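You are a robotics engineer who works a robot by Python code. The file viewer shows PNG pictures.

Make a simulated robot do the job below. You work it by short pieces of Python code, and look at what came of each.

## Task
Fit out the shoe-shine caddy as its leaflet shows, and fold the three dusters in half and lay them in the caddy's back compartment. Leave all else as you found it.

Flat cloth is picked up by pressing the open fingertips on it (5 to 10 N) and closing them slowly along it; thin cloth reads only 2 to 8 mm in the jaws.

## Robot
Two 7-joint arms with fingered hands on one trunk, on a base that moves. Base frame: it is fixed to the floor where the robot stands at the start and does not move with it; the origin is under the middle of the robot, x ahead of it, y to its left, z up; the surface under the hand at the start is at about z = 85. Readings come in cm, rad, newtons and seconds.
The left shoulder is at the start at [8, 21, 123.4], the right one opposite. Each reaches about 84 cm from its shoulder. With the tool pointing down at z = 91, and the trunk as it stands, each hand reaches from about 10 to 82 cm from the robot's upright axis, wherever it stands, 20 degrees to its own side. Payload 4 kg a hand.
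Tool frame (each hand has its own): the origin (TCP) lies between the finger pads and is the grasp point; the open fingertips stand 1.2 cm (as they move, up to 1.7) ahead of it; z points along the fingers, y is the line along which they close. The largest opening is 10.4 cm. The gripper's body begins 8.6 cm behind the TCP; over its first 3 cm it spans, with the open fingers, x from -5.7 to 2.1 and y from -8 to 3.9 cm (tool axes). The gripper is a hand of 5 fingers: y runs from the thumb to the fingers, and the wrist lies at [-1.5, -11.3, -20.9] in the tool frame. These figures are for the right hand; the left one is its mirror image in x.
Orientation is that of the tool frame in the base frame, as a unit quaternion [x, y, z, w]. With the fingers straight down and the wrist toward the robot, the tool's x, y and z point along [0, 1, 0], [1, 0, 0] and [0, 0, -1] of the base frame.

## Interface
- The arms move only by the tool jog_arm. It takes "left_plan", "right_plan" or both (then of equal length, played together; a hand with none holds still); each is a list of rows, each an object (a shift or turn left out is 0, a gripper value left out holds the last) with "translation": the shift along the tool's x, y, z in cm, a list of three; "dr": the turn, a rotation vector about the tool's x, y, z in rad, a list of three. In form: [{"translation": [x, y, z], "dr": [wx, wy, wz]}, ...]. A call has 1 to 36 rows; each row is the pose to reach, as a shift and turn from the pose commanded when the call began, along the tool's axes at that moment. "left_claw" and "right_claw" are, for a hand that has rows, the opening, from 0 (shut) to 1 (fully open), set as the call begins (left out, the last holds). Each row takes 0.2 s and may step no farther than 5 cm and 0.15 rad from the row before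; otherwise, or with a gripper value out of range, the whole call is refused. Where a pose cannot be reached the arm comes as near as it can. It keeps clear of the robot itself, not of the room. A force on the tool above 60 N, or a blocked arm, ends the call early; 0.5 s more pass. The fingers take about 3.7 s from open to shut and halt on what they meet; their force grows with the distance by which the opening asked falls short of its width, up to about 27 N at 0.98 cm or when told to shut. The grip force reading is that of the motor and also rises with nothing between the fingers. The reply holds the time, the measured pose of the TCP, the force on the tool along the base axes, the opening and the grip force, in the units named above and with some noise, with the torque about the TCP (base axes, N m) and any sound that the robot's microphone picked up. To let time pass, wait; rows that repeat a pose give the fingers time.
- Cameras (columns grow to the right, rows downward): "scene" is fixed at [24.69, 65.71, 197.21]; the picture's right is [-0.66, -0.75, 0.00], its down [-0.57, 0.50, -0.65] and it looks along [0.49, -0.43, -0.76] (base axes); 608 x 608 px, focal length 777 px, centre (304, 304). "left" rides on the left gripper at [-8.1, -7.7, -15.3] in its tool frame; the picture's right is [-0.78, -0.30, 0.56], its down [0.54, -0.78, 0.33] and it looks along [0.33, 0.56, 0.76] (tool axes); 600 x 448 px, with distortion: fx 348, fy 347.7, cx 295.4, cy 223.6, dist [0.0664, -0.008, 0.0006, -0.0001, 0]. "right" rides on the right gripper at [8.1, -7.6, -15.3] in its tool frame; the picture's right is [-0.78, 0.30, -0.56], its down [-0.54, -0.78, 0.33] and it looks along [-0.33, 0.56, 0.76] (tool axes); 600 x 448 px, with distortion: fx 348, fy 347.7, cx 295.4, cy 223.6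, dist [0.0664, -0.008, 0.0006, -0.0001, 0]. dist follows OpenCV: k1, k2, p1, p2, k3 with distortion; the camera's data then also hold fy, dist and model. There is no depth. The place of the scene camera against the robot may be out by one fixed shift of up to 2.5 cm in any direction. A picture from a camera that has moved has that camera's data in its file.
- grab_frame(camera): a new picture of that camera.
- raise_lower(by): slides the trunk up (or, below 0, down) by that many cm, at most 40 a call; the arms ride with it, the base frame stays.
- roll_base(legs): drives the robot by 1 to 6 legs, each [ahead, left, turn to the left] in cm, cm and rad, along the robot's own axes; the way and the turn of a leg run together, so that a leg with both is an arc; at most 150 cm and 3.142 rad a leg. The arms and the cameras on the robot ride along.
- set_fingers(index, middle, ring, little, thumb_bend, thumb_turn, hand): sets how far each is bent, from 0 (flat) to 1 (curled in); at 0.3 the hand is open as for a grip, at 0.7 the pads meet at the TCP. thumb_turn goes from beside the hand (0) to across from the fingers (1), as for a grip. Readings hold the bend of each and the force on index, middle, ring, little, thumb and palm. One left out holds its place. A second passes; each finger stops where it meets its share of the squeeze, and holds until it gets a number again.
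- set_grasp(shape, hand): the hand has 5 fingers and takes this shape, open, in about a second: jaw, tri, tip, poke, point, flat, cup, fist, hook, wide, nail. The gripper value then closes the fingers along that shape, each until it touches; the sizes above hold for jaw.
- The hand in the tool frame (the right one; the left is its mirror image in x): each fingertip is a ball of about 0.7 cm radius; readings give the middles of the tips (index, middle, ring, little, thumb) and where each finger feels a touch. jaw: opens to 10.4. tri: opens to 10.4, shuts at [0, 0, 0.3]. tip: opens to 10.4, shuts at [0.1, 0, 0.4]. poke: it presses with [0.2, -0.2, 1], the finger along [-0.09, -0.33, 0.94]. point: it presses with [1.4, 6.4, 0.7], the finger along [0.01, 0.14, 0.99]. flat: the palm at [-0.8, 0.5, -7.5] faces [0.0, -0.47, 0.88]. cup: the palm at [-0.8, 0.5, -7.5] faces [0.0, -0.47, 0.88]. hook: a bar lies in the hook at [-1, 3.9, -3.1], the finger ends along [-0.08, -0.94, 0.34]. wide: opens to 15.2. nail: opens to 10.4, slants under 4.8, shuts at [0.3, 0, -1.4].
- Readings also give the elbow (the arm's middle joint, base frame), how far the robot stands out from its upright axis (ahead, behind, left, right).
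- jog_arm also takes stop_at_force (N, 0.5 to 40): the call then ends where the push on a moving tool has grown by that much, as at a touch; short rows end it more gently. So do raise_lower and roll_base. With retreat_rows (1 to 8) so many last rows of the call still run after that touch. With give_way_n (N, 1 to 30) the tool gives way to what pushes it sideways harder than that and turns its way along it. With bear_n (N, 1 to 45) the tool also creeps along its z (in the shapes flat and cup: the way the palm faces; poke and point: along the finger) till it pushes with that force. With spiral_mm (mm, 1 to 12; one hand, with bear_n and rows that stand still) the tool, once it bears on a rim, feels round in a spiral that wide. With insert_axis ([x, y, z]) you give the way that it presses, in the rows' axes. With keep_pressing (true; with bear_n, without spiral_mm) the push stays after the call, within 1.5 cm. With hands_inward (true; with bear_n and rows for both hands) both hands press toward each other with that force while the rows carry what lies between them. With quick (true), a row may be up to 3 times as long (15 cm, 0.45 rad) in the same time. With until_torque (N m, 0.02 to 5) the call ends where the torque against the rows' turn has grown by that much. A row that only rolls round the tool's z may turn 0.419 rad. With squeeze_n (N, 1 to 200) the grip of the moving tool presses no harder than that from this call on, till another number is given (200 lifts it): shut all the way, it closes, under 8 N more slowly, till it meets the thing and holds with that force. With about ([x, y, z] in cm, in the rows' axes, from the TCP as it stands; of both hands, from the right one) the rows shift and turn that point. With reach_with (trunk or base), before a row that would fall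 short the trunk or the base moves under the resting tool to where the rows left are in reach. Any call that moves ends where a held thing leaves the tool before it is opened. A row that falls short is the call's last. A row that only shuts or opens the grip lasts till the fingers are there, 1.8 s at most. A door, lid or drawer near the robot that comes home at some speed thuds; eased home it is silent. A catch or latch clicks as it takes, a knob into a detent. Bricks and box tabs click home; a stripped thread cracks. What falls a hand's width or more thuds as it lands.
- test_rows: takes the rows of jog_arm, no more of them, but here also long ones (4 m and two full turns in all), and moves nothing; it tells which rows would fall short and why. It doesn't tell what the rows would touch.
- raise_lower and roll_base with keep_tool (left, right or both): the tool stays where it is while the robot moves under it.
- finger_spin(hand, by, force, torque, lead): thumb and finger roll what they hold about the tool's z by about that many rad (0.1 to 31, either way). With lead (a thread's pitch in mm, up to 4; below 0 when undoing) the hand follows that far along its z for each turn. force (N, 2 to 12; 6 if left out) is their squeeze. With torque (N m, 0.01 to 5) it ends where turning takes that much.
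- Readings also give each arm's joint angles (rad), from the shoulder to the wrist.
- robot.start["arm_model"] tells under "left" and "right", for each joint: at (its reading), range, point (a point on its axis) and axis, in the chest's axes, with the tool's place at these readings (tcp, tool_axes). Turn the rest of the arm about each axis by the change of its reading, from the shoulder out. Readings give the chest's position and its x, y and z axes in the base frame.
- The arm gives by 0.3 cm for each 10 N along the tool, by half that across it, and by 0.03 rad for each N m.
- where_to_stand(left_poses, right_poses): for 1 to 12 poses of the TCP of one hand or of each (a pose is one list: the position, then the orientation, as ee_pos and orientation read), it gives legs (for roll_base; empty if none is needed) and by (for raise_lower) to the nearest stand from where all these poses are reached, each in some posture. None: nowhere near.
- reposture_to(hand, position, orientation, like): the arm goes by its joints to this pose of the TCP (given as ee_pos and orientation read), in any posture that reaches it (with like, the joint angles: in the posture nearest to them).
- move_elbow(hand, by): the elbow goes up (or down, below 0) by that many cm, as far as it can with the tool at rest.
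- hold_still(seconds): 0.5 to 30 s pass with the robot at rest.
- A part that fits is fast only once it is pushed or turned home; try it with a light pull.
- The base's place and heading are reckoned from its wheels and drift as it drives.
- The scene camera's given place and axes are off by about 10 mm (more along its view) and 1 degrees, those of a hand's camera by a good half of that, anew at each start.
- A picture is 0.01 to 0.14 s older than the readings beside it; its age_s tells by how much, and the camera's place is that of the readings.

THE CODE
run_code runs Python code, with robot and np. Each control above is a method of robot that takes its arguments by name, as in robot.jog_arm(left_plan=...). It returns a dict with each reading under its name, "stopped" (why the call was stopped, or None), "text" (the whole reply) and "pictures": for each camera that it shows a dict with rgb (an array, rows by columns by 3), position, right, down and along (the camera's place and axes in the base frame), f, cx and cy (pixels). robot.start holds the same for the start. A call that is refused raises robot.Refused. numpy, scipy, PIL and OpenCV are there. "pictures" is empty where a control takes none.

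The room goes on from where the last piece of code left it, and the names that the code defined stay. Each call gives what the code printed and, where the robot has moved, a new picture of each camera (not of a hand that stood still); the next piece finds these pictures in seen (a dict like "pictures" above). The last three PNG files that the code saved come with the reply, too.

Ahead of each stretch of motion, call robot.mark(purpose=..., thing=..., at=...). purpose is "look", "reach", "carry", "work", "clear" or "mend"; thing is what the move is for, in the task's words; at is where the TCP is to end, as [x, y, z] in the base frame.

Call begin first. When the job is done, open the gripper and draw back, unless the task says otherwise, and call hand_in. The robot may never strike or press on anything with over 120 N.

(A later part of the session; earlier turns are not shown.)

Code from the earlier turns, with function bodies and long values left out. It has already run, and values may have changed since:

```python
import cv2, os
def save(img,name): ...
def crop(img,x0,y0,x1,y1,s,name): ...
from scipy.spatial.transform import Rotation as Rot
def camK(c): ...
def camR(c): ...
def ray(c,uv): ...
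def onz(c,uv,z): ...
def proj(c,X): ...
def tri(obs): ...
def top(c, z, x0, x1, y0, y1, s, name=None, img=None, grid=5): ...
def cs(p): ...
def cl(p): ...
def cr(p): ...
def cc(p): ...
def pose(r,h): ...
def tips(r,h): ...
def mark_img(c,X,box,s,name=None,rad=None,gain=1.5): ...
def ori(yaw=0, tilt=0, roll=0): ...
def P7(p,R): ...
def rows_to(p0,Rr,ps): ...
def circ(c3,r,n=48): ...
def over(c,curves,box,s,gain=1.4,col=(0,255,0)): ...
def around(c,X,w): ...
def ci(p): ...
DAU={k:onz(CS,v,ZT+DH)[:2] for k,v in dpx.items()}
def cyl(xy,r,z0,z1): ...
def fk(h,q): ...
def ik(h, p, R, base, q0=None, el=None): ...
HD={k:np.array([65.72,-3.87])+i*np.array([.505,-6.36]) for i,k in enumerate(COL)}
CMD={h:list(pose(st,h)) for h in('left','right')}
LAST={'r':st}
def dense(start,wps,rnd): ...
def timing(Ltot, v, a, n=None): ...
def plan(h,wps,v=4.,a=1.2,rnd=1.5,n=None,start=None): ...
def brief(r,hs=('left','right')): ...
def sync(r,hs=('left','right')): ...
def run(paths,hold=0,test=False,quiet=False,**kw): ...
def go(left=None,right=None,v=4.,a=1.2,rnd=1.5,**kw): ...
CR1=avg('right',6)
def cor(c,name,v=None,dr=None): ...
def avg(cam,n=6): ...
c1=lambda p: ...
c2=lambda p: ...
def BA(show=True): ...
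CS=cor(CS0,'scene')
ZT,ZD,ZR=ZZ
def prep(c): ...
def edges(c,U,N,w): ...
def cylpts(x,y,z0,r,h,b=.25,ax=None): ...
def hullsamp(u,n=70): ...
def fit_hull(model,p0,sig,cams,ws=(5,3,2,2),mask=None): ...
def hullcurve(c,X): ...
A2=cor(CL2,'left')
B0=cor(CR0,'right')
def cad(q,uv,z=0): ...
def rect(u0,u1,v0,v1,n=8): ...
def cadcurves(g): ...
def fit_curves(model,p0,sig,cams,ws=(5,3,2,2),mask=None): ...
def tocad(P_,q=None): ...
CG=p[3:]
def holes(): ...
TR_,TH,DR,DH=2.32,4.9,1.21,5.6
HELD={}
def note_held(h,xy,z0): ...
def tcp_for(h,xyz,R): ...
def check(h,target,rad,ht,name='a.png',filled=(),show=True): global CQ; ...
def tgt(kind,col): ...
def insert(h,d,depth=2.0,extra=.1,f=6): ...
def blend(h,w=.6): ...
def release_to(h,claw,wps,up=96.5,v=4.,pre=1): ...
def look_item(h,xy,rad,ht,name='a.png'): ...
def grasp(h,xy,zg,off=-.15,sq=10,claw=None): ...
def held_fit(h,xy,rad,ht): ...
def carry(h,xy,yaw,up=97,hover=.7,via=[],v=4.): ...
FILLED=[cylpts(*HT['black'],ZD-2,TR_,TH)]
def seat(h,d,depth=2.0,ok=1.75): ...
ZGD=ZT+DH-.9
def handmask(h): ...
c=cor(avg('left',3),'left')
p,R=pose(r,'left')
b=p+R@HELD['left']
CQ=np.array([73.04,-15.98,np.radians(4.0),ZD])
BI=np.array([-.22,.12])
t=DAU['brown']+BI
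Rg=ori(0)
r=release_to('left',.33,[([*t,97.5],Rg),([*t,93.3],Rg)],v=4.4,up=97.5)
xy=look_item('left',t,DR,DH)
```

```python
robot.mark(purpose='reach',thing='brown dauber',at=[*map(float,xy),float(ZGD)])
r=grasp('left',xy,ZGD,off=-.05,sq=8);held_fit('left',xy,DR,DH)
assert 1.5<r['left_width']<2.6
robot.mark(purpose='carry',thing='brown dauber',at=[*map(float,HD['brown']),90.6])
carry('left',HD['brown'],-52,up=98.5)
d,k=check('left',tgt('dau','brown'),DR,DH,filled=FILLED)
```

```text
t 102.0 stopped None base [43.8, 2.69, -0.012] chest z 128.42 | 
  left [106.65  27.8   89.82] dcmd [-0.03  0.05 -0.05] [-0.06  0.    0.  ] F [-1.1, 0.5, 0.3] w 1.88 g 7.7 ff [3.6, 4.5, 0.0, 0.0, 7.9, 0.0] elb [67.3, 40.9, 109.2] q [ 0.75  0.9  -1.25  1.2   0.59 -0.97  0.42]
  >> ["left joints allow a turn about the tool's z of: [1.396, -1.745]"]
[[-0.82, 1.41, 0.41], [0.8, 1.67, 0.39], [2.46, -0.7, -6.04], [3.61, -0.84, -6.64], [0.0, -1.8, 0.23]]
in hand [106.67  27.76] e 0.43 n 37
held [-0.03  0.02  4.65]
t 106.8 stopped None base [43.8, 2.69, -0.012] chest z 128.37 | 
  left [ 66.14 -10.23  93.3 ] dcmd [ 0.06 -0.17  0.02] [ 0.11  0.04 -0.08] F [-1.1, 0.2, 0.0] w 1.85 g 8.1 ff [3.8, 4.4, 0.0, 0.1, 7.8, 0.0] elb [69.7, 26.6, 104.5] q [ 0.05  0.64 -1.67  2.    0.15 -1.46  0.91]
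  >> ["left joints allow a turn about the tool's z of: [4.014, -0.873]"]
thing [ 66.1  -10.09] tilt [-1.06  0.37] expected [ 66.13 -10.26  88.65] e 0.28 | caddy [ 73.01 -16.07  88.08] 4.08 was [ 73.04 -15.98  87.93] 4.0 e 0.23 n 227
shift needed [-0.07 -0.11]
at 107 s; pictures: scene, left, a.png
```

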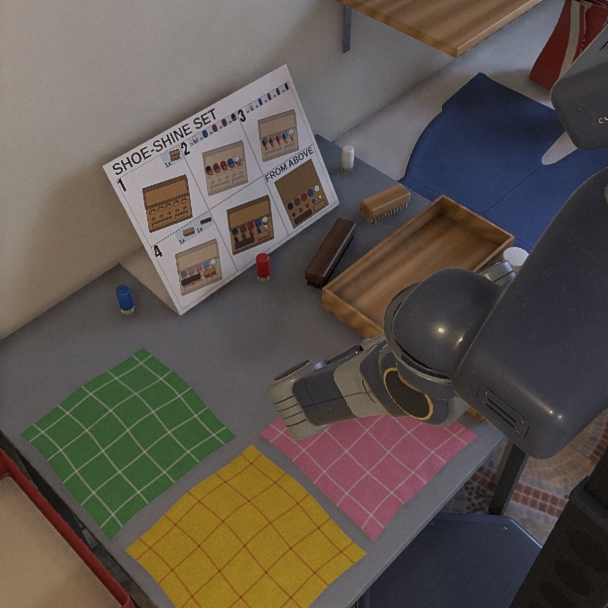

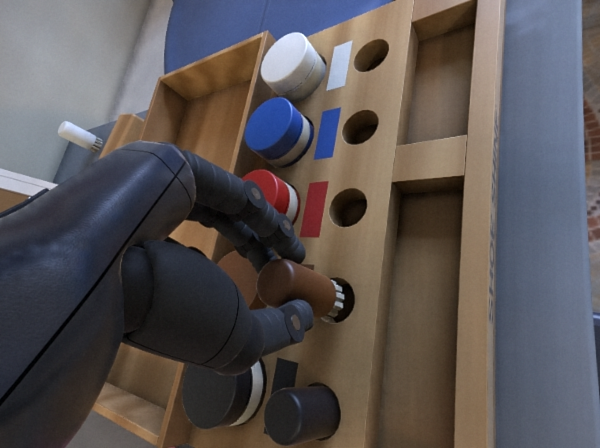

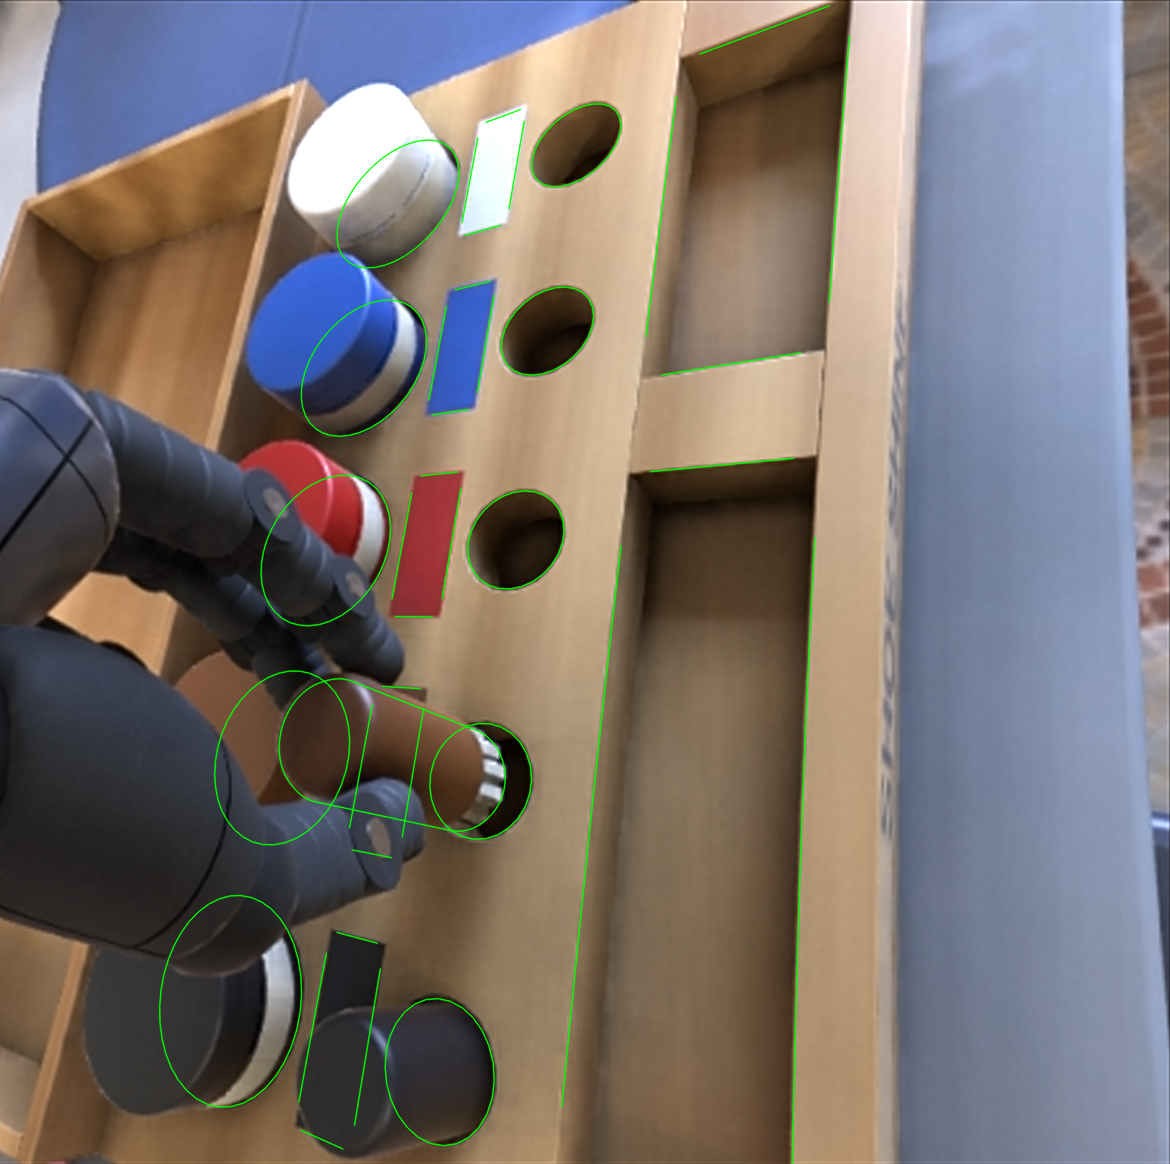

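```python
seat('left',[-.07,-.05])
FILLED.append(cylpts(*HD['brown'],ZD-2,DR,DH))
t=DAU['red']
robot.mark(purpose='reach',thing='red dauber',at=[*map(float,t),float(ZGD)])
Rg=ori(-22)
r=release_to('left',.33,[([*t,97.5],Rg),([*t,93.3],Rg)],v=4.4,up=97.5)
xy=look_item('left',t,DR,DH)
```

```text
t 108.5 stopped None base [43.8, 2.69, -0.012] chest z 128.38 | 
  left [ 66.04 -10.27  90.57] dcmd [-0.01 -0.06  0.1 ] [-0.07 -0.02 -0.03] F [-0.8, 1.3, 3.8] w 1.88 g 8.0 ff [3.5, 4.4, 0.0, 0.0, 8.3, 0.0] elb [68.8, 27.6, 104.0] q [ 0.11  0.61 -1.76  1.94  0.1  -1.37  0.92]
  >> ["left joints allow a turn about the tool's z of: [4.014, -0.873]"]
bottom [ 66.03 -10.31  85.92] depth 2.01
t 113.4 stopped None base [43.8, 2.69, -0.012] chest z 128.32 | 
  left [105.32   6.3   93.13] dcmd [ 0.    0.16 -0.17] [ 0.16  0.38 -0.02] F [-0.3, -0.3, 0.1] w 3.36 g 0.1 ff [0.0, 0.0, 0.1, 0.0, 0.0, 0.1] elb [74.1, 33.1, 110.6] q [ 0.33  0.96 -1.19  1.2   0.63 -1.05  0.4 ]
  >> ["left joints allow a turn about the tool's z of: [1.396, -1.745]"]
item [105.3    6.16] map [105.32   6.14] e 0.22 n 70
at 113 s; pictures: scene, left, a.png
```

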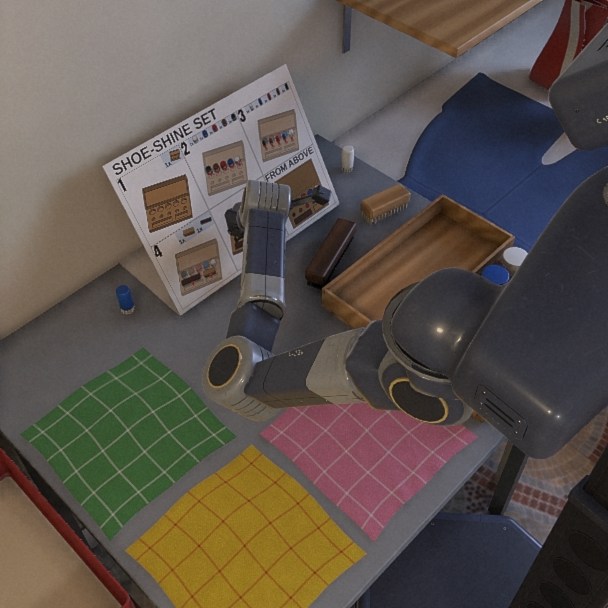

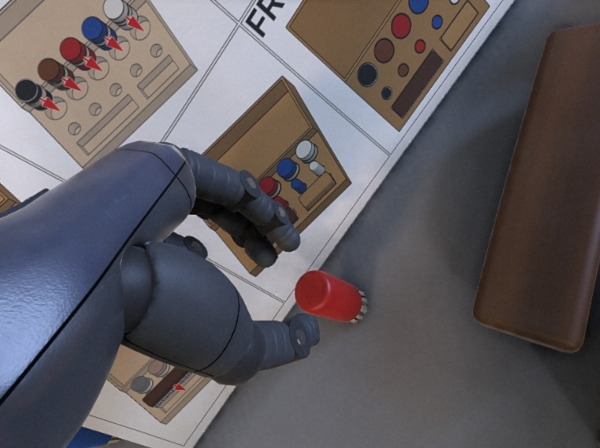

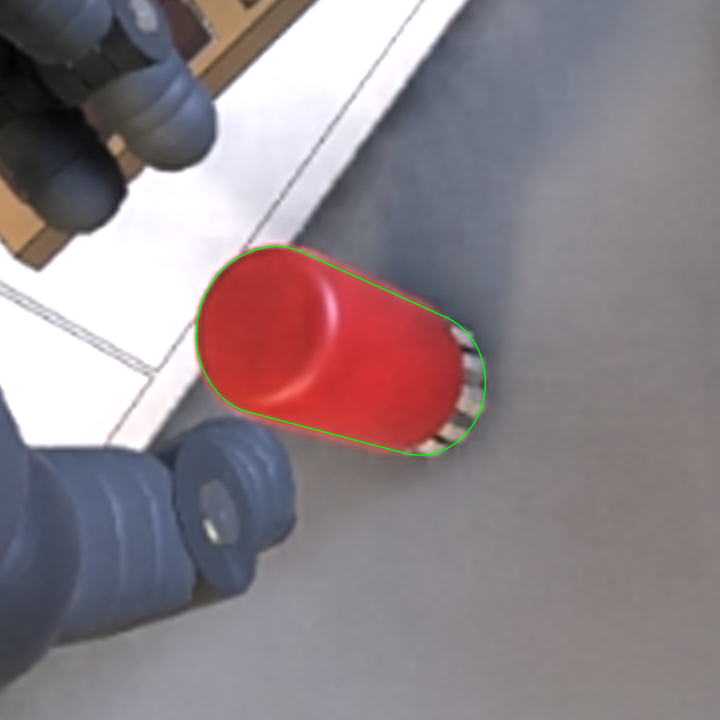

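```python
CLb=avg('left')
robot.mark(purpose='reach',thing='red dauber',at=[*map(float,xy),float(ZGD)])
r=grasp('left',xy,ZGD,off=-.05,sq=8);held_fit('left',xy,DR,DH)
assert 1.5<r['left_width']<2.6
robot.mark(purpose='carry',thing='red dauber',at=[*map(float,HD['red']),90.6])
carry('left',HD['red']+[0,-.08],-52,up=98.8)
d,k=check('left',tgt('dau','red'),DR,DH,filled=FILLED)
```

```text
t 116.1 stopped None base [43.8, 2.69, -0.012] chest z 128.5 | 
  left [105.32   6.22  89.87] dcmd [-0.02  0.08 -0.  ] [ 0.06  0.15 -0.01] F [-0.2, 1.7, 1.2] w 1.76 g 5.3 ff [2.0, 3.3, 0.1, 0.0, 6.1, 0.1] elb [73.5, 32.7, 109.8] q [ 0.31  0.92 -1.22  1.13  0.61 -0.96  0.4 ]
  >> ["left joints allow a turn about the tool's z of: [1.222, -1.745]"]
[[-0.87, 1.69, 0.41], [0.88, 1.68, 0.47], [2.47, -0.74, -6.06], [3.59, -0.75, -6.72], [-0.02, -1.88, 0.31]]
in hand [105.29   6.12] e 0.28 n 36
held [-0.11  0.05  4.7 ]
t 120.3 stopped None base [43.8, 2.69, -0.012] chest z 128.41 | 
  left [ 66.58 -16.55  93.12] dcmd [ 0.01 -0.14 -0.21] [ 0.18 -0.18  0.28] F [-1.0, 0.2, 0.6] w 1.88 g 6.5 ff [3.0, 4.3, 0.0, 0.0, 6.4, 0.0] elb [72.3, 20.2, 106.9] q [-0.26  0.78 -1.5   1.78  0.24 -1.42  1.02]
  >> ["left joints allow a turn about the tool's z of: [3.665, -1.222]"]
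thing [ 66.41 -16.5 ] tilt [1.23 2.86] expected [ 66.54 -16.64  88.42] e 0.25 | caddy [ 73.   -16.14  88.14] 4.13 was [ 73.04 -15.98  87.93] 4.0 e 0.24 n 170
shift needed [ 0.07 -0.12]
at 120 s; pictures: scene, left, a.png
```

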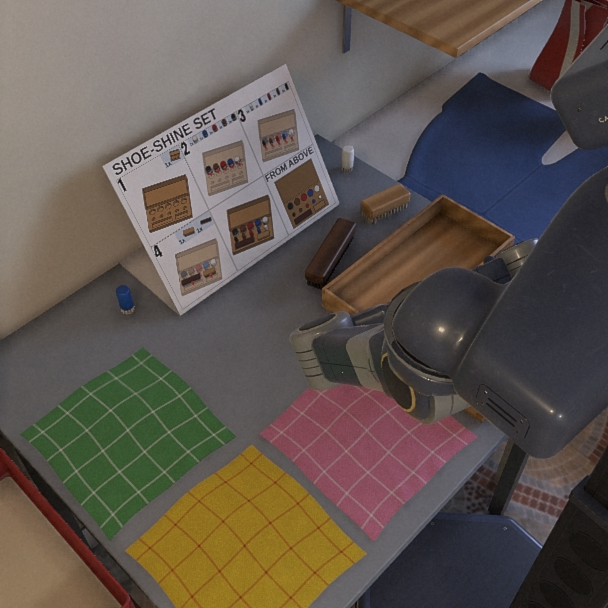

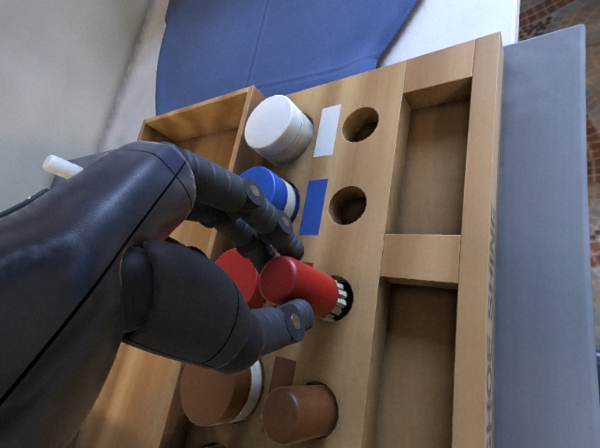

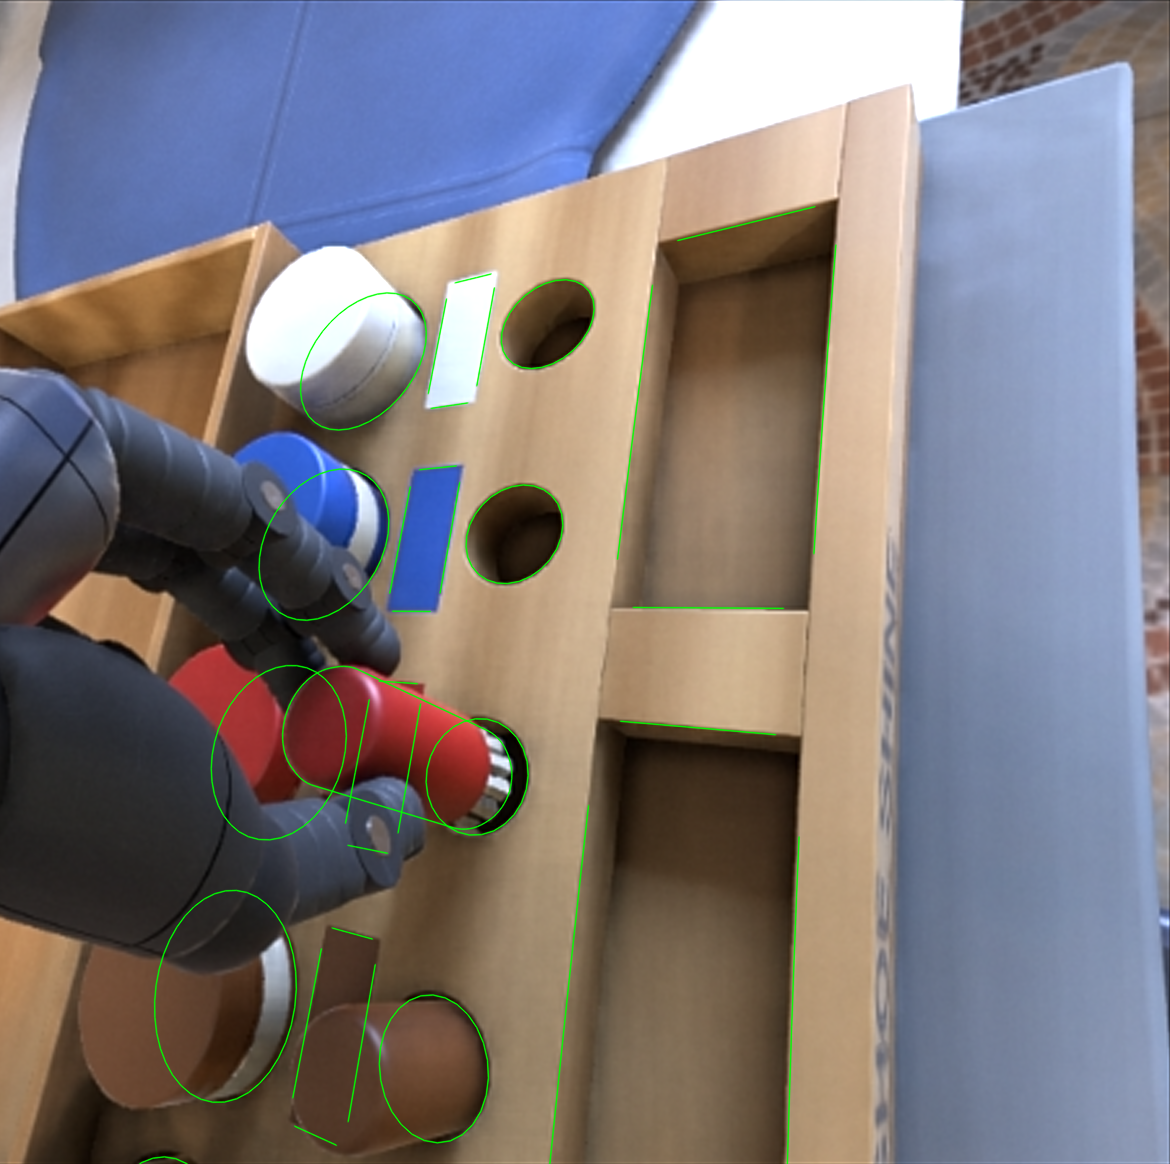

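```python
seat('left',[.05,-.09])
FILLED.append(cylpts(*HD['red'],ZD-2,DR,DH))
t=DAU['blue']
robot.mark(purpose='reach',thing='blue dauber',at=[*map(float,t),float(ZGD)])
Rg=ori(0)
r=release_to('left',.33,[([103,30.2,97.5],ori(-3)),([*t,96],Rg),([*t,93.3],Rg)],v=4.4,up=97.5)
xy=look_item('left',t,DR,DH)
```

```text
t 121.9 stopped None base [43.8, 2.69, -0.012] chest z 128.42 | 
  left [ 66.69 -16.69  90.65] dcmd [ 0.06 -0.1   0.04] [-0.04 -0.11  0.11] F [-0.5, 3.0, 4.0] w 1.85 g 6.6 ff [2.7, 4.2, 0.1, 0.0, 6.8, 0.0] elb [71.5, 20.8, 106.1] q [-0.24  0.73 -1.54  1.73  0.19 -1.36  1.02]
  >> ["left joints allow a turn about the tool's z of: [3.665, -1.396]"]
bottom [ 66.65 -16.79  85.95] depth 1.98
t 128.1 stopped None base [43.8, 2.69, -0.012] chest z 128.36 | 
  left [115.8   29.8   93.16] dcmd [-0.01  0.04 -0.14] [ 0.16  0.   -0.32] F [0.0, 1.0, -0.1] w 3.28 g 0.0 ff [0.1, 0.0, 0.0, 0.1, 0.0, 0.1] elb [74.9, 38.1, 115.7] q [ 0.49  1.16 -1.19  0.7   0.9  -0.85  0.21]
  >> ["left joints allow a turn about the tool's z of: [0.698, -1.047]"]
item [115.88  29.85] map [115.81  29.76] e 0.29 n 68
at 128 s; pictures: scene, left, a.png
```

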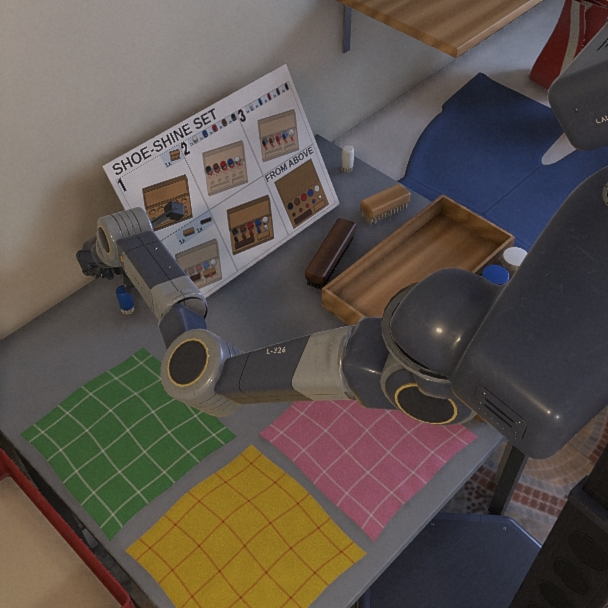

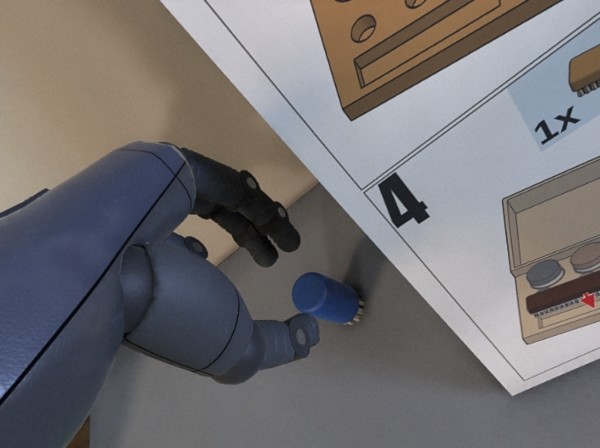

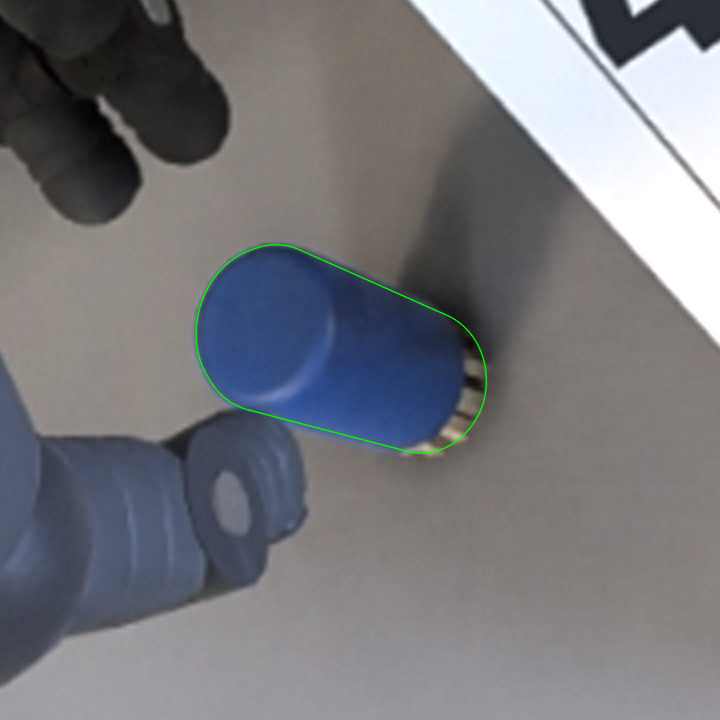

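```python
robot.mark(purpose='reach',thing='blue dauber',at=[*map(float,xy),float(ZGD)])
r=grasp('left',xy,ZGD,off=-.05,sq=8);held_fit('left',xy,DR,DH)
assert 1.5<r['left_width']<2.6
robot.mark(purpose='carry',thing='blue dauber',at=[*map(float,HD['blue']),90.6])
Rp=ori(-54);pe=tcp_for('left',[*(HD['blue']+[0,-.15]),ZD+.9],Rp);p0,R=CMD['left']
r=go(left=[([p0[0],p0[1],94],R),([103,29.5,98.5],ori(-4)),([pe[0],pe[1],99],Rp),(pe,Rp)],a=1);blend('left')
d,k=check('left',tgt('dau','blue'),DR,DH,filled=FILLED)
```

```text
t 130.8 stopped None base [43.8, 2.69, -0.012] chest z 128.36 | 
  left [115.98  29.85  89.8 ] dcmd [ 0.05 -0.   -0.07] [ 0.06  0.   -0.13] F [0.5, 0.8, 0.8] w 1.9 g 6.0 ff [2.4, 3.8, 0.0, 0.2, 5.5, 0.1] elb [75.0, 36.8, 114.6] q [ 0.45  1.12 -1.18  0.6   0.9  -0.77  0.17]
  >> ["left joints allow a turn about the tool's z of: [0.524, -1.047]"]
[[-0.76, 1.56, 0.44], [0.89, 1.68, 0.43], [2.49, -0.67, -6.04], [3.63, -0.76, -6.47], [0.0, -1.76, 0.37]]
in hand [115.98  29.91] e 0.2 n 36
held [0.05 0.   4.63]
t 136.5 stopped None base [43.8, 2.69, -0.012] chest z 128.39 | 
  left [ 67.21 -23.19  93.65] dcmd [ 0.29 -0.24  0.19] [-0.4   0.11  0.25] F [0.6, -0.3, 1.4] w 1.79 g 8.3 ff [3.3, 6.4, 0.1, 0.0, 7.8, 0.0] elb [73.7, 14.4, 110.3] q [-0.47  0.93 -1.42  1.54  0.37 -1.32  1.04]
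  >> ["left joints allow a turn about the tool's z of: [2.618, -0.698]"]
thing [ 67.05 -23.2 ] tilt [-2.09  3.16] expected [ 67.24 -23.2   89.02] e 0.27 | caddy [ 73.05 -16.2   88.09] 4.15 was [ 73.04 -15.98  87.93] 4.0 e 0.24 n 122
shift needed [-0.07  0.2 ]
at 137 s; pictures: scene, left, a.png
```

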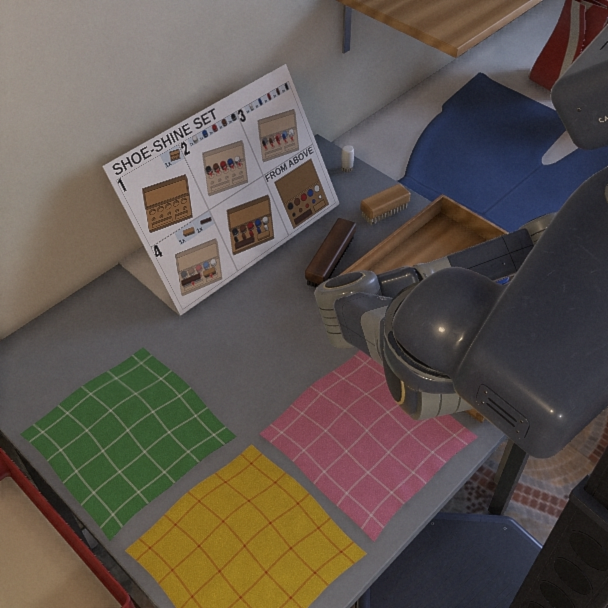

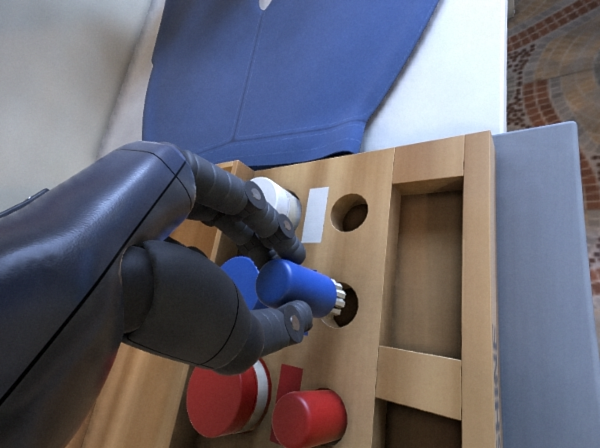

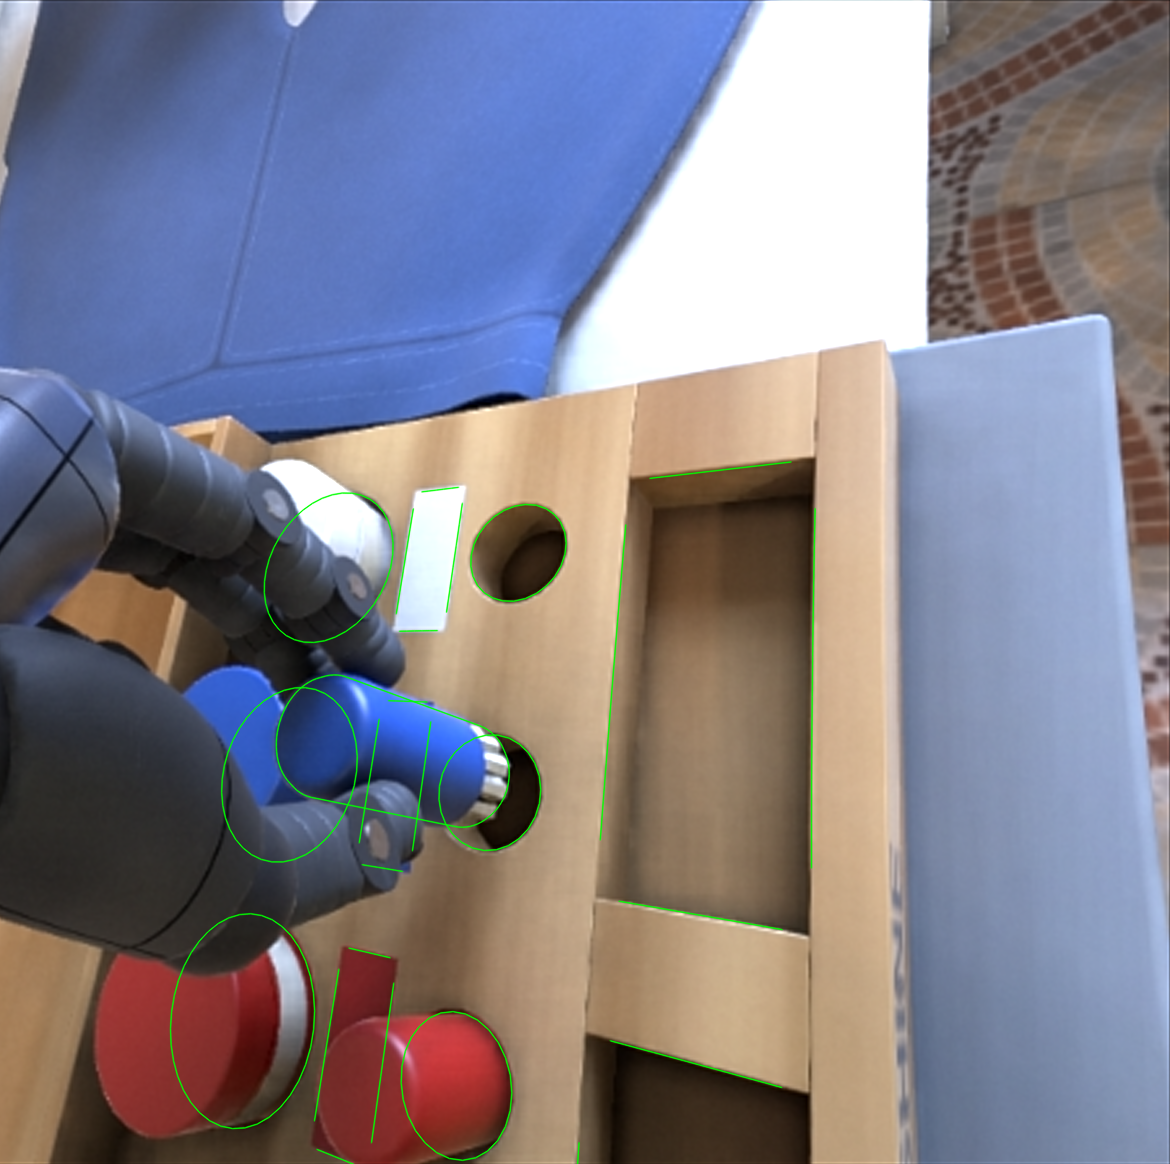

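```python
seat('left',[-.11,.17])
FILLED.append(cylpts(*HD['blue'],ZD-2,DR,DH))
B1=cor(CR1,'right')
a=over(CS,[],(320,0,560,80),4,1.3);b=over(B1,[],(480,0,600,80),4,1.3)
save(np.hstack([a,b]),'a.png')
print(tri([(CS,(346.5,52)),(B1,(510,54))]))
a=over(CS,[],(295,175,425,295),8,1.7);save(a,'b.png')
```

```text
t 138.4 stopped None base [43.8, 2.69, -0.012] chest z 128.39 | 
  left [ 66.99 -23.04  90.57] dcmd [ 0.01 -0.12  0.19] [-0.23 -0.1  -0.04] F [-0.5, -1.5, 2.6] w 1.82 g 8.3 ff [3.9, 6.2, 0.0, 0.0, 7.5, 0.0] elb [72.8, 15.1, 109.0] q [-0.47  0.87 -1.45  1.49  0.31 -1.25  1.06]
  >> ["left joints allow a turn about the tool's z of: [2.443, -0.873]"]
bottom [ 67.03 -23.05  85.94] depth 1.99
(array([131.59, -64.5 ,  99.54]), [18.96, 18.96])
at 138 s; pictures: scene, left, a.png, b.png
```

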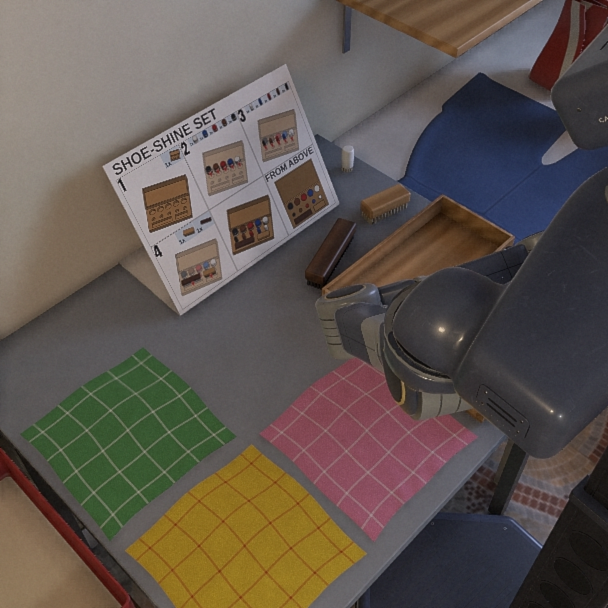

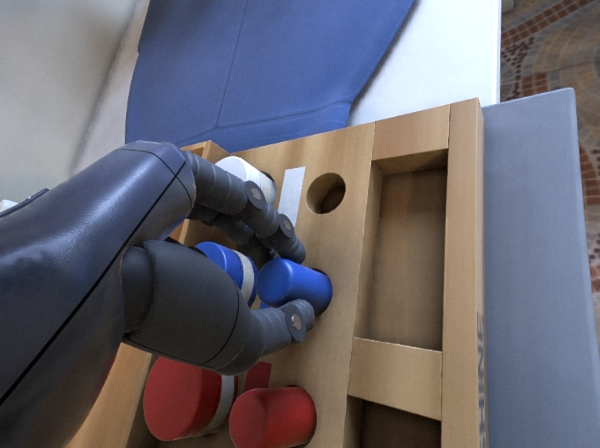

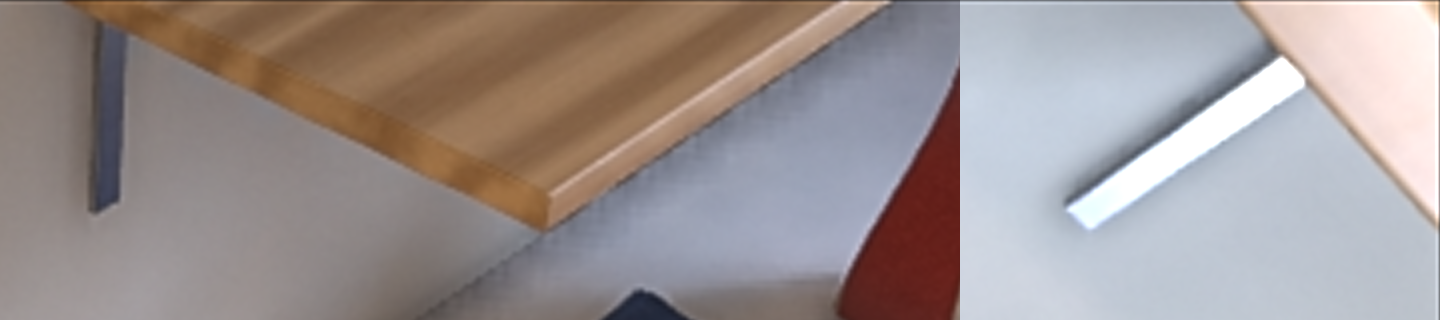

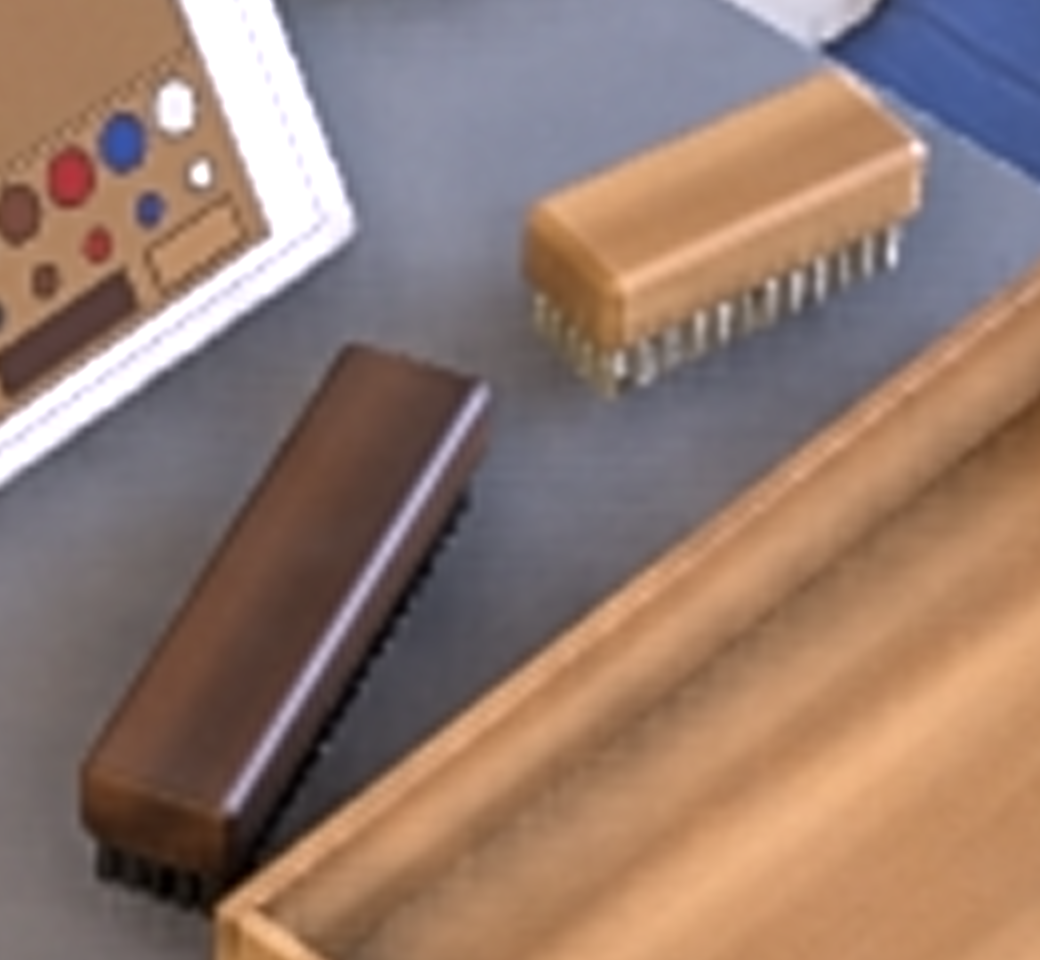

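```python
def plane(c,u1,u2):
    n=np.cross(ray(c,u1)[0],ray(c,u2)[0]);n/=np.linalg.norm(n);return n,n@c['position']
n2,d2=plane(B1,(550,0),(600,57))
d=ray(CS,(320+545/4,230/4))[0];t=(d2-n2@CS['position'])/(n2@d);cn=CS['position']+t*d;print('shelf front-left bottom corner',cn)
print('left edge at the wall side',onz(CS,(320+65/4,0),cn[2]),'front edge on',onz(CS,(320+890/4,0),cn[2]))
def boxpts(x,y,yaw,L,W,z0,z1,b=.35,tilt=(0,0)):
    pts=[]
    for a in np.radians(np.arange(-90,91,30)):
        for ph in np.radians(np.arange(0,360,22.5)):
            n=np.array([np.cos(a)*np.cos(ph),np.cos(a)*np.sin(ph),np.sin(a)])
            for sx in ([np.sign(n[0])] if abs(n[0])>1e-6 else [-1,1]):
                for sy in ([np.sign(n[1])] if abs(n[1])>1e-6 else [-1,1]):
                    for sz in ([np.sign(n[2])] if abs(n[2])>1e-6 else [-1,1]): pts.append((sx,sy,sz,*n))
    pts=np.array(pts);X=pts[:,:3]*[W/2-b,L/2-b,(z1-z0)/2-b]+b*pts[:,3:]
    return Rot.from_euler('z',yaw).apply(Rot.from_rotvec([tilt[0],tilt[1],0]).apply(X))+[x,y,(z0+z1)/2]
_bp=boxpts(0,0,0,2,2,-1,1,b=.5);_sg=np.sign(_bp);_n=(_bp-_sg*.5)/.5
def boxpts(x,y,yaw,L,W,z0,z1,b=.35,tilt=(0,0)):
    X=_sg*[W/2-b,L/2-b,(z1-z0)/2-b]+b*_n
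    return Rot.from_euler('z',yaw).apply(Rot.from_rotvec([tilt[0],tilt[1],0]).apply(X))+[x,y,(z0+z1)/2]
cb=lambda p:(295+p[0]/8,175+p[1]/8)
for z in (89,89.5):
    print(z,onz(CS,[cb(p) for p in[(82,772),(232,818),(492,380),(350,342)]],z),onz(CS,[cb(p) for p in[(530,205),(622,285),(925,148),(835,68)]],z))
print('bristle feet',onz(CS,[cb(p) for p in[(100,880),(540,330),(610,392),(897,265)]],ZT))
Ab=cor(CLb,'left')
qd,e,D=fit_hull(lambda q:boxpts(*q[:5],ZT+q[5],ZT+q[6]),[99.6,-5.2,np.radians(24),15.6,3.8,1.9,4.1],[1,1,.1,.5,.3,.3,.3],[CS,A2,Ab],ws=(8,5,3,2));print(qd,np.degrees(qd[2]),e)
ql,e,D=fit_hull(lambda q:boxpts(*q[:5],ZT+q[5],ZT+q[6]),[102.6,-23.8,np.radians(-8),9.6,3.8,1.9,4.1],[1,1,.1,.5,.3,.3,.3],[CS,B0],ws=(8,5,3,2));print(ql,np.degrees(ql[2]),e)
bx=lambda q:boxpts(*q[:5],ZT+q[5],ZT+q[6])
a=over(CS,[hullcurve(CS,bx(qd)),hullcurve(CS,bx(ql))],(295,175,425,295),5,1.7)
b=over(A2,[hullcurve(A2,bx(qd))],(230,0,400,200),3,1.7);c_=over(B0,[hullcurve(B0,bx(ql)),hullcurve(B0,bx(qd))],(260,0,410,120),5,1.2)
save(np.hstack([a,b,c_]),'a.png')
```

```text
shelf front-left bottom corner [100.38 -36.77 116.11]
left edge at the wall side [129.61 -34.68 116.11] front edge on [102.24 -64.27 116.11]
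89 [[ 98.44   1.6   89.  ]
 [ 95.08   0.01  89.  ]
 [101.37 -14.37  89.  ]
 [104.66 -12.73  89.  ]] [[105.22 -19.43  89.  ]
 [101.62 -19.08  89.  ]
 [100.05 -28.25  89.  ]
 [103.67 -28.76  89.  ]]
89.5 [[ 98.1    1.9   89.5 ]
 [ 94.75   0.32  89.5 ]
 [101.01 -14.    89.5 ]
 [104.29 -12.36  89.5 ]] [[104.85 -19.03  89.5 ]
 [101.27 -18.68  89.5 ]
 [ 99.69 -27.81  89.5 ]
 [103.3  -28.32  89.5 ]]
bristle feet [[ 98.23   1.28  85.17]
 [104.59 -19.41  85.17]
 [101.8  -19.14  85.17]
 [100.16 -27.86  85.17]]
[99.85 -5.81  0.44 16.16  3.28  1.03  4.23] 25.179113357031476 0.47159549403842504
[102.5  -23.78  -0.15   9.92   3.74   1.8    4.15] -8.682094206408587 0.13947837565169152
at 138 s; pictures: a.png
```

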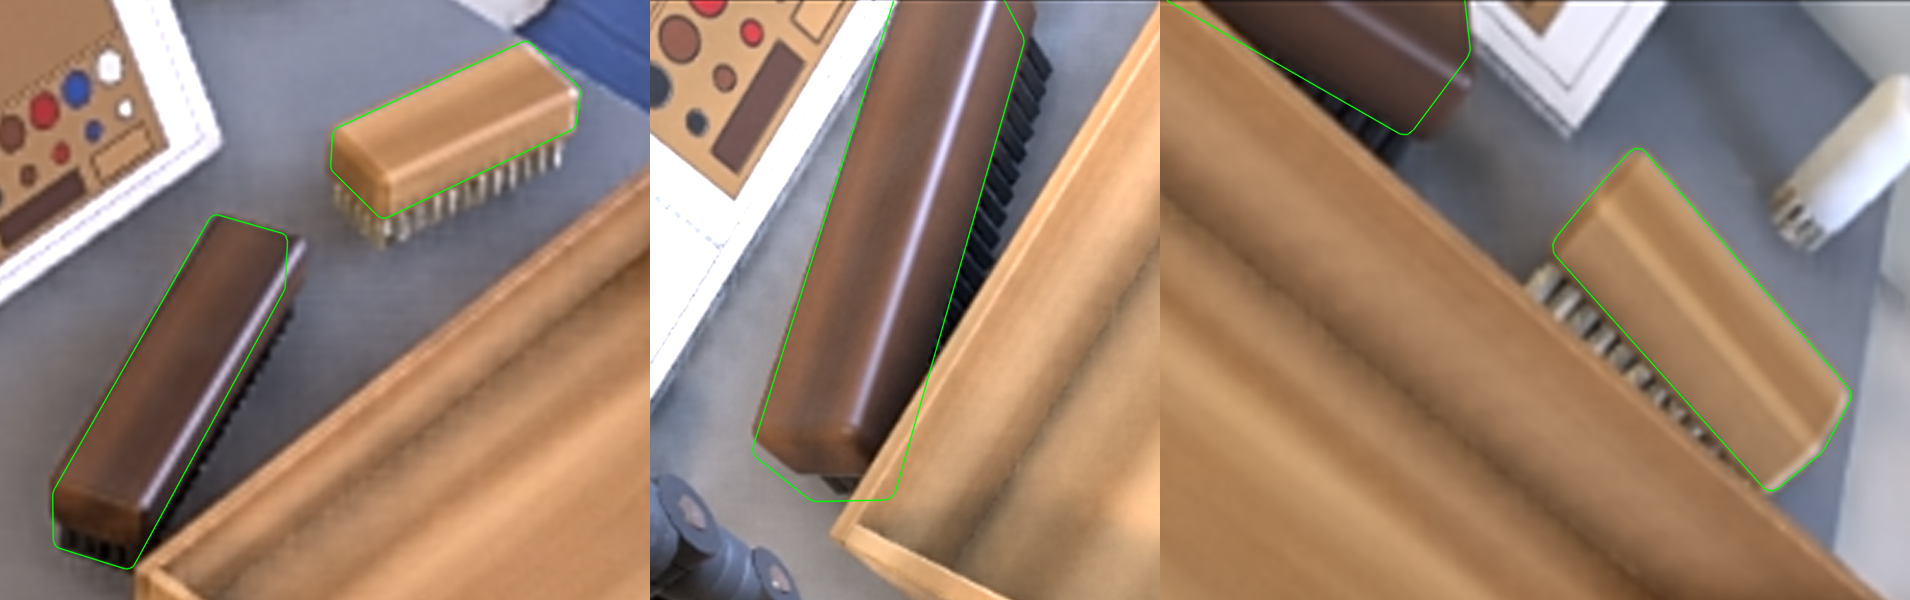

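```python
BW,BZ0,BZ1=3.8,1.8,4.15
qd,e,D=fit_hull(lambda q:boxpts(*q[:3],15.7,BW,ZT+BZ0,ZT+BZ1),[99.7,-6.2,np.radians(24)],[1,1,.1],[CS,A2,Ab,B0],ws=(3,2,2));print(qd,np.degrees(qd[2]),e)
ql=ql[:3]
def slot(i):
    return [(CG[7]+CG[8])/2,(CG[9]+CG[10])/2 if i==0 else (CG[11]+CG[12])/2]
SD=cad(CQ,slot(0))[0];SLt=cad(CQ,slot(1))[0];print(SD,SLt)
for B in [(30,6,0,128.4),(30,10,0,128.4),(28,6,0,128.4),(32,12,0,128.4),(29,10,0,125)]:
    print(B)
    for nm,p,y in [('hdw',[*HD['white'],90.6],-10),('hdw',[*HD['white'],98],-10),('dark',[*qd[:2],88.6],24),('light',[*ql[:2],88.6],-9),('slotD',[*SD[:2],89.4],4),('slotD',[*SD[:2],98],4),('slotL',[*SLt[:2],89.4],4),('slotL',[*SLt[:2],98],4)]:
        q,e,m,el=ik('right',p,ori(y),B,q0=[.5,.5,.3,1.8,.3,-1.6,-.2]);print('  ',nm,q,'err %.2f margin %.2f'%(e,m),el)
```

```text
[99.68 -6.16  0.44] 25.052625951188972 0.4878749362649728
[ 61.01 -10.36  87.93] [ 62.12 -26.16  87.93]
(30, 6, 0, 128.4)
   hdw [ 0.42 -0.09  0.22  2.03  0.29 -1.36 -0.43] err 0.00 margin 0.53 [ 33.87 -12.72  98.73]
   hdw [ 0.43  0.09  0.22  2.17  0.27 -1.67 -0.38] err 0.00 margin 0.34 [ 38.82 -14.91  98.37]
   dark [-0.07  0.88  0.03  0.67  0.25 -0.96 -0.46] err 0.00 margin 0.64 [ 59.93 -13.57 107.91]
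   light [ 0.15  0.97  0.04  0.52 -0.03 -0.85 -0.01] err 0.00 margin 0.49 [ 61.42 -18.44 109.87]
   slotD [ 0.15 -0.57 -0.21  2.27 -0.08 -1.07 -0.07] err 0.00 margin 0.30 [ 20.36 -12.74 104.19]
   slotD [ 0.06 -0.36 -0.22  2.49 -0.1  -1.5   0.02] err 0.00 margin 0.07 [ 25.78 -14.75 100.95]
   slotL [ 0.46 -0.27  0.28  2.12  0.52 -1.38 -0.76] err 0.00 margin 0.45 [ 29.38 -10.12 100.04]
   slotL [ 0.1  -0.07  0.68  2.3   0.52 -1.75 -0.62] err 0.00 margin 0.26 [ 34.6  -13.43  98.59]
(30, 10, 0, 128.4)
   hdw [ 0.49  0.    0.29  1.95  0.35 -1.41 -0.56] err 0.00 margin 0.60 [36.64 -9.66 98.42]
   hdw [ 0.52  0.17  0.28  2.08  0.32 -1.7  -0.5 ] err 0.00 margin 0.31 [ 41.17 -12.18  98.54]
   dark [ 0.    0.88  0.05  0.68  0.28 -0.99 -0.55] err 0.00 margin 0.64 [ 59.92 -11.06 107.84]
   light [ 0.22  1.01  0.06  0.44  0.02 -0.81 -0.12] err 0.00 margin 0.41 [ 61.92 -16.2  110.94]
   slotD [ 0.24 -0.56 -0.06  2.27  0.14 -1.09 -0.29] err 0.00 margin 0.29 [ 20.93  -7.05 103.99]
   slotD [ 0.2  -0.35 -0.05  2.5   0.12 -1.51 -0.19] err 0.00 margin 0.07 [ 26.01  -8.77 100.94]
   slotL [ 0.53 -0.15  0.36  2.03  0.56 -1.48 -0.88] err 0.00 margin 0.52 [32.87 -7.18 99.05]
   slotL [ 1.38  0.06 -0.46  2.2   0.57 -1.82 -0.72] err 0.00 margin 0.19 [ 37.2  -11.3   98.36]
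(28, 6, 0, 128.4)
   hdw [ 0.4  -0.03  0.2   1.98  0.26 -1.36 -0.39] err 0.00 margin 0.58 [ 33.44 -13.53  98.5 ]
   hdw [ 0.41  0.14  0.2   2.12  0.23 -1.66 -0.35] err 0.00 margin 0.35 [ 38.23 -15.57  98.44]
   dark [-0.07  0.99  0.06  0.49  0.24 -0.89 -0.49] err 0.00 margin 0.46 [ 59.88 -13.27 110.24]
   light [ 0.15  1.1   0.03  0.29 -0.03 -0.74  0.  ] err 0.00 margin 0.25 [ 61.56 -18.81 113.03]
   slotD [ 0.14 -0.47 -0.21  2.23 -0.07 -1.12 -0.04] err 0.00 margin 0.34 [ 20.75 -13.39 102.56]
   slotD [ 0.06 -0.25 -0.2   2.44 -0.08 -1.55  0.03] err 0.00 margin 0.13 [ 26.67 -14.94  99.84]
   slotL [ 0.44 -0.21  0.25  2.08  0.48 -1.38 -0.71] err 0.00 margin 0.49 [ 28.83 -11.12  99.49]
   slotL [ 0.46 -0.    0.27  2.25  0.45 -1.75 -0.6 ] err 0.00 margin 0.25 [ 34.56 -13.71  98.42]
(32, 12, 0, 128.4)
   hdw [ 0.54  0.01  0.34  1.95  0.4  -1.45 -0.66] err 0.00 margin 0.56 [38.94 -7.58 98.41]
   hdw [ 0.8   0.17  0.1   2.08  0.4  -1.73 -0.56] err 0.00 margin 0.28 [ 42.4  -11.18  98.52]
   dark [ 0.05  0.8   0.03  0.82  0.31 -1.06 -0.57] err 0.00 margin 0.78 [ 60.13  -9.94 106.1 ]
   light [ 0.25  0.94  0.07  0.58  0.05 -0.88 -0.18] err 0.00 margin 0.55 [ 62.32 -14.66 109.06]
   slotD [ 0.3  -0.63  0.03  2.3   0.28 -1.08 -0.45] err 0.00 margin 0.27 [ 21.66  -3.3  105.31]
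   slotD [ 0.29 -0.44  0.05  2.53  0.25 -1.49 -0.34] err 0.00 margin 0.03 [ 26.16  -4.82 102.07]
   slotL [ 0.59 -0.13  0.43  2.01  0.61 -1.55 -0.98] err 0.00 margin 0.46 [35.71 -5.13 98.92]
   slotL [ 1.57  0.09 -0.53  2.18  0.64 -1.86 -0.79] err 0.00 margin 0.15 [39.05 -9.95 98.38]
(29, 10, 0, 125)
   hdw [ 0.49  0.09  0.27  2.    0.32 -1.53 -0.51] err 0.00 margin 0.47 [ 38.09 -10.98  94.97]
   hdw [ 1.32  0.36 -0.66  2.09  0.49 -1.73 -0.21] err 0.00 margin 0.28 [ 38.05 -20.04  96.34]
   dark [ 0.01  0.94  0.04  0.69  0.27 -1.05 -0.52] err 0.00 margin 0.65 [ 60.1  -11.1  105.78]
   light [ 0.21  1.07  0.05  0.45  0.02 -0.88 -0.1 ] err 0.00 margin 0.42 [ 61.85 -16.36 108.95]
   slotD [ 0.21 -0.46 -0.06  2.35  0.12 -1.26 -0.23] err 0.00 margin 0.22 [22.35 -8.02 98.94]
   slotD [ 0.01 -0.14  0.11  2.53  0.12 -1.75 -0.12] err 0.00 margin 0.04 [ 30.94 -10.77  95.57]
   slotL [ 0.53 -0.06  0.35  2.09  0.53 -1.61 -0.81] err 0.00 margin 0.40 [34.18 -8.55 95.19]
   slotL [ 1.59  0.26 -0.76  2.22  0.69 -1.85 -0.49] err 0.00 margin 0.15 [ 35.53 -17.24  95.63]
at 138 s; pictures: none, as the robot has not moved
```

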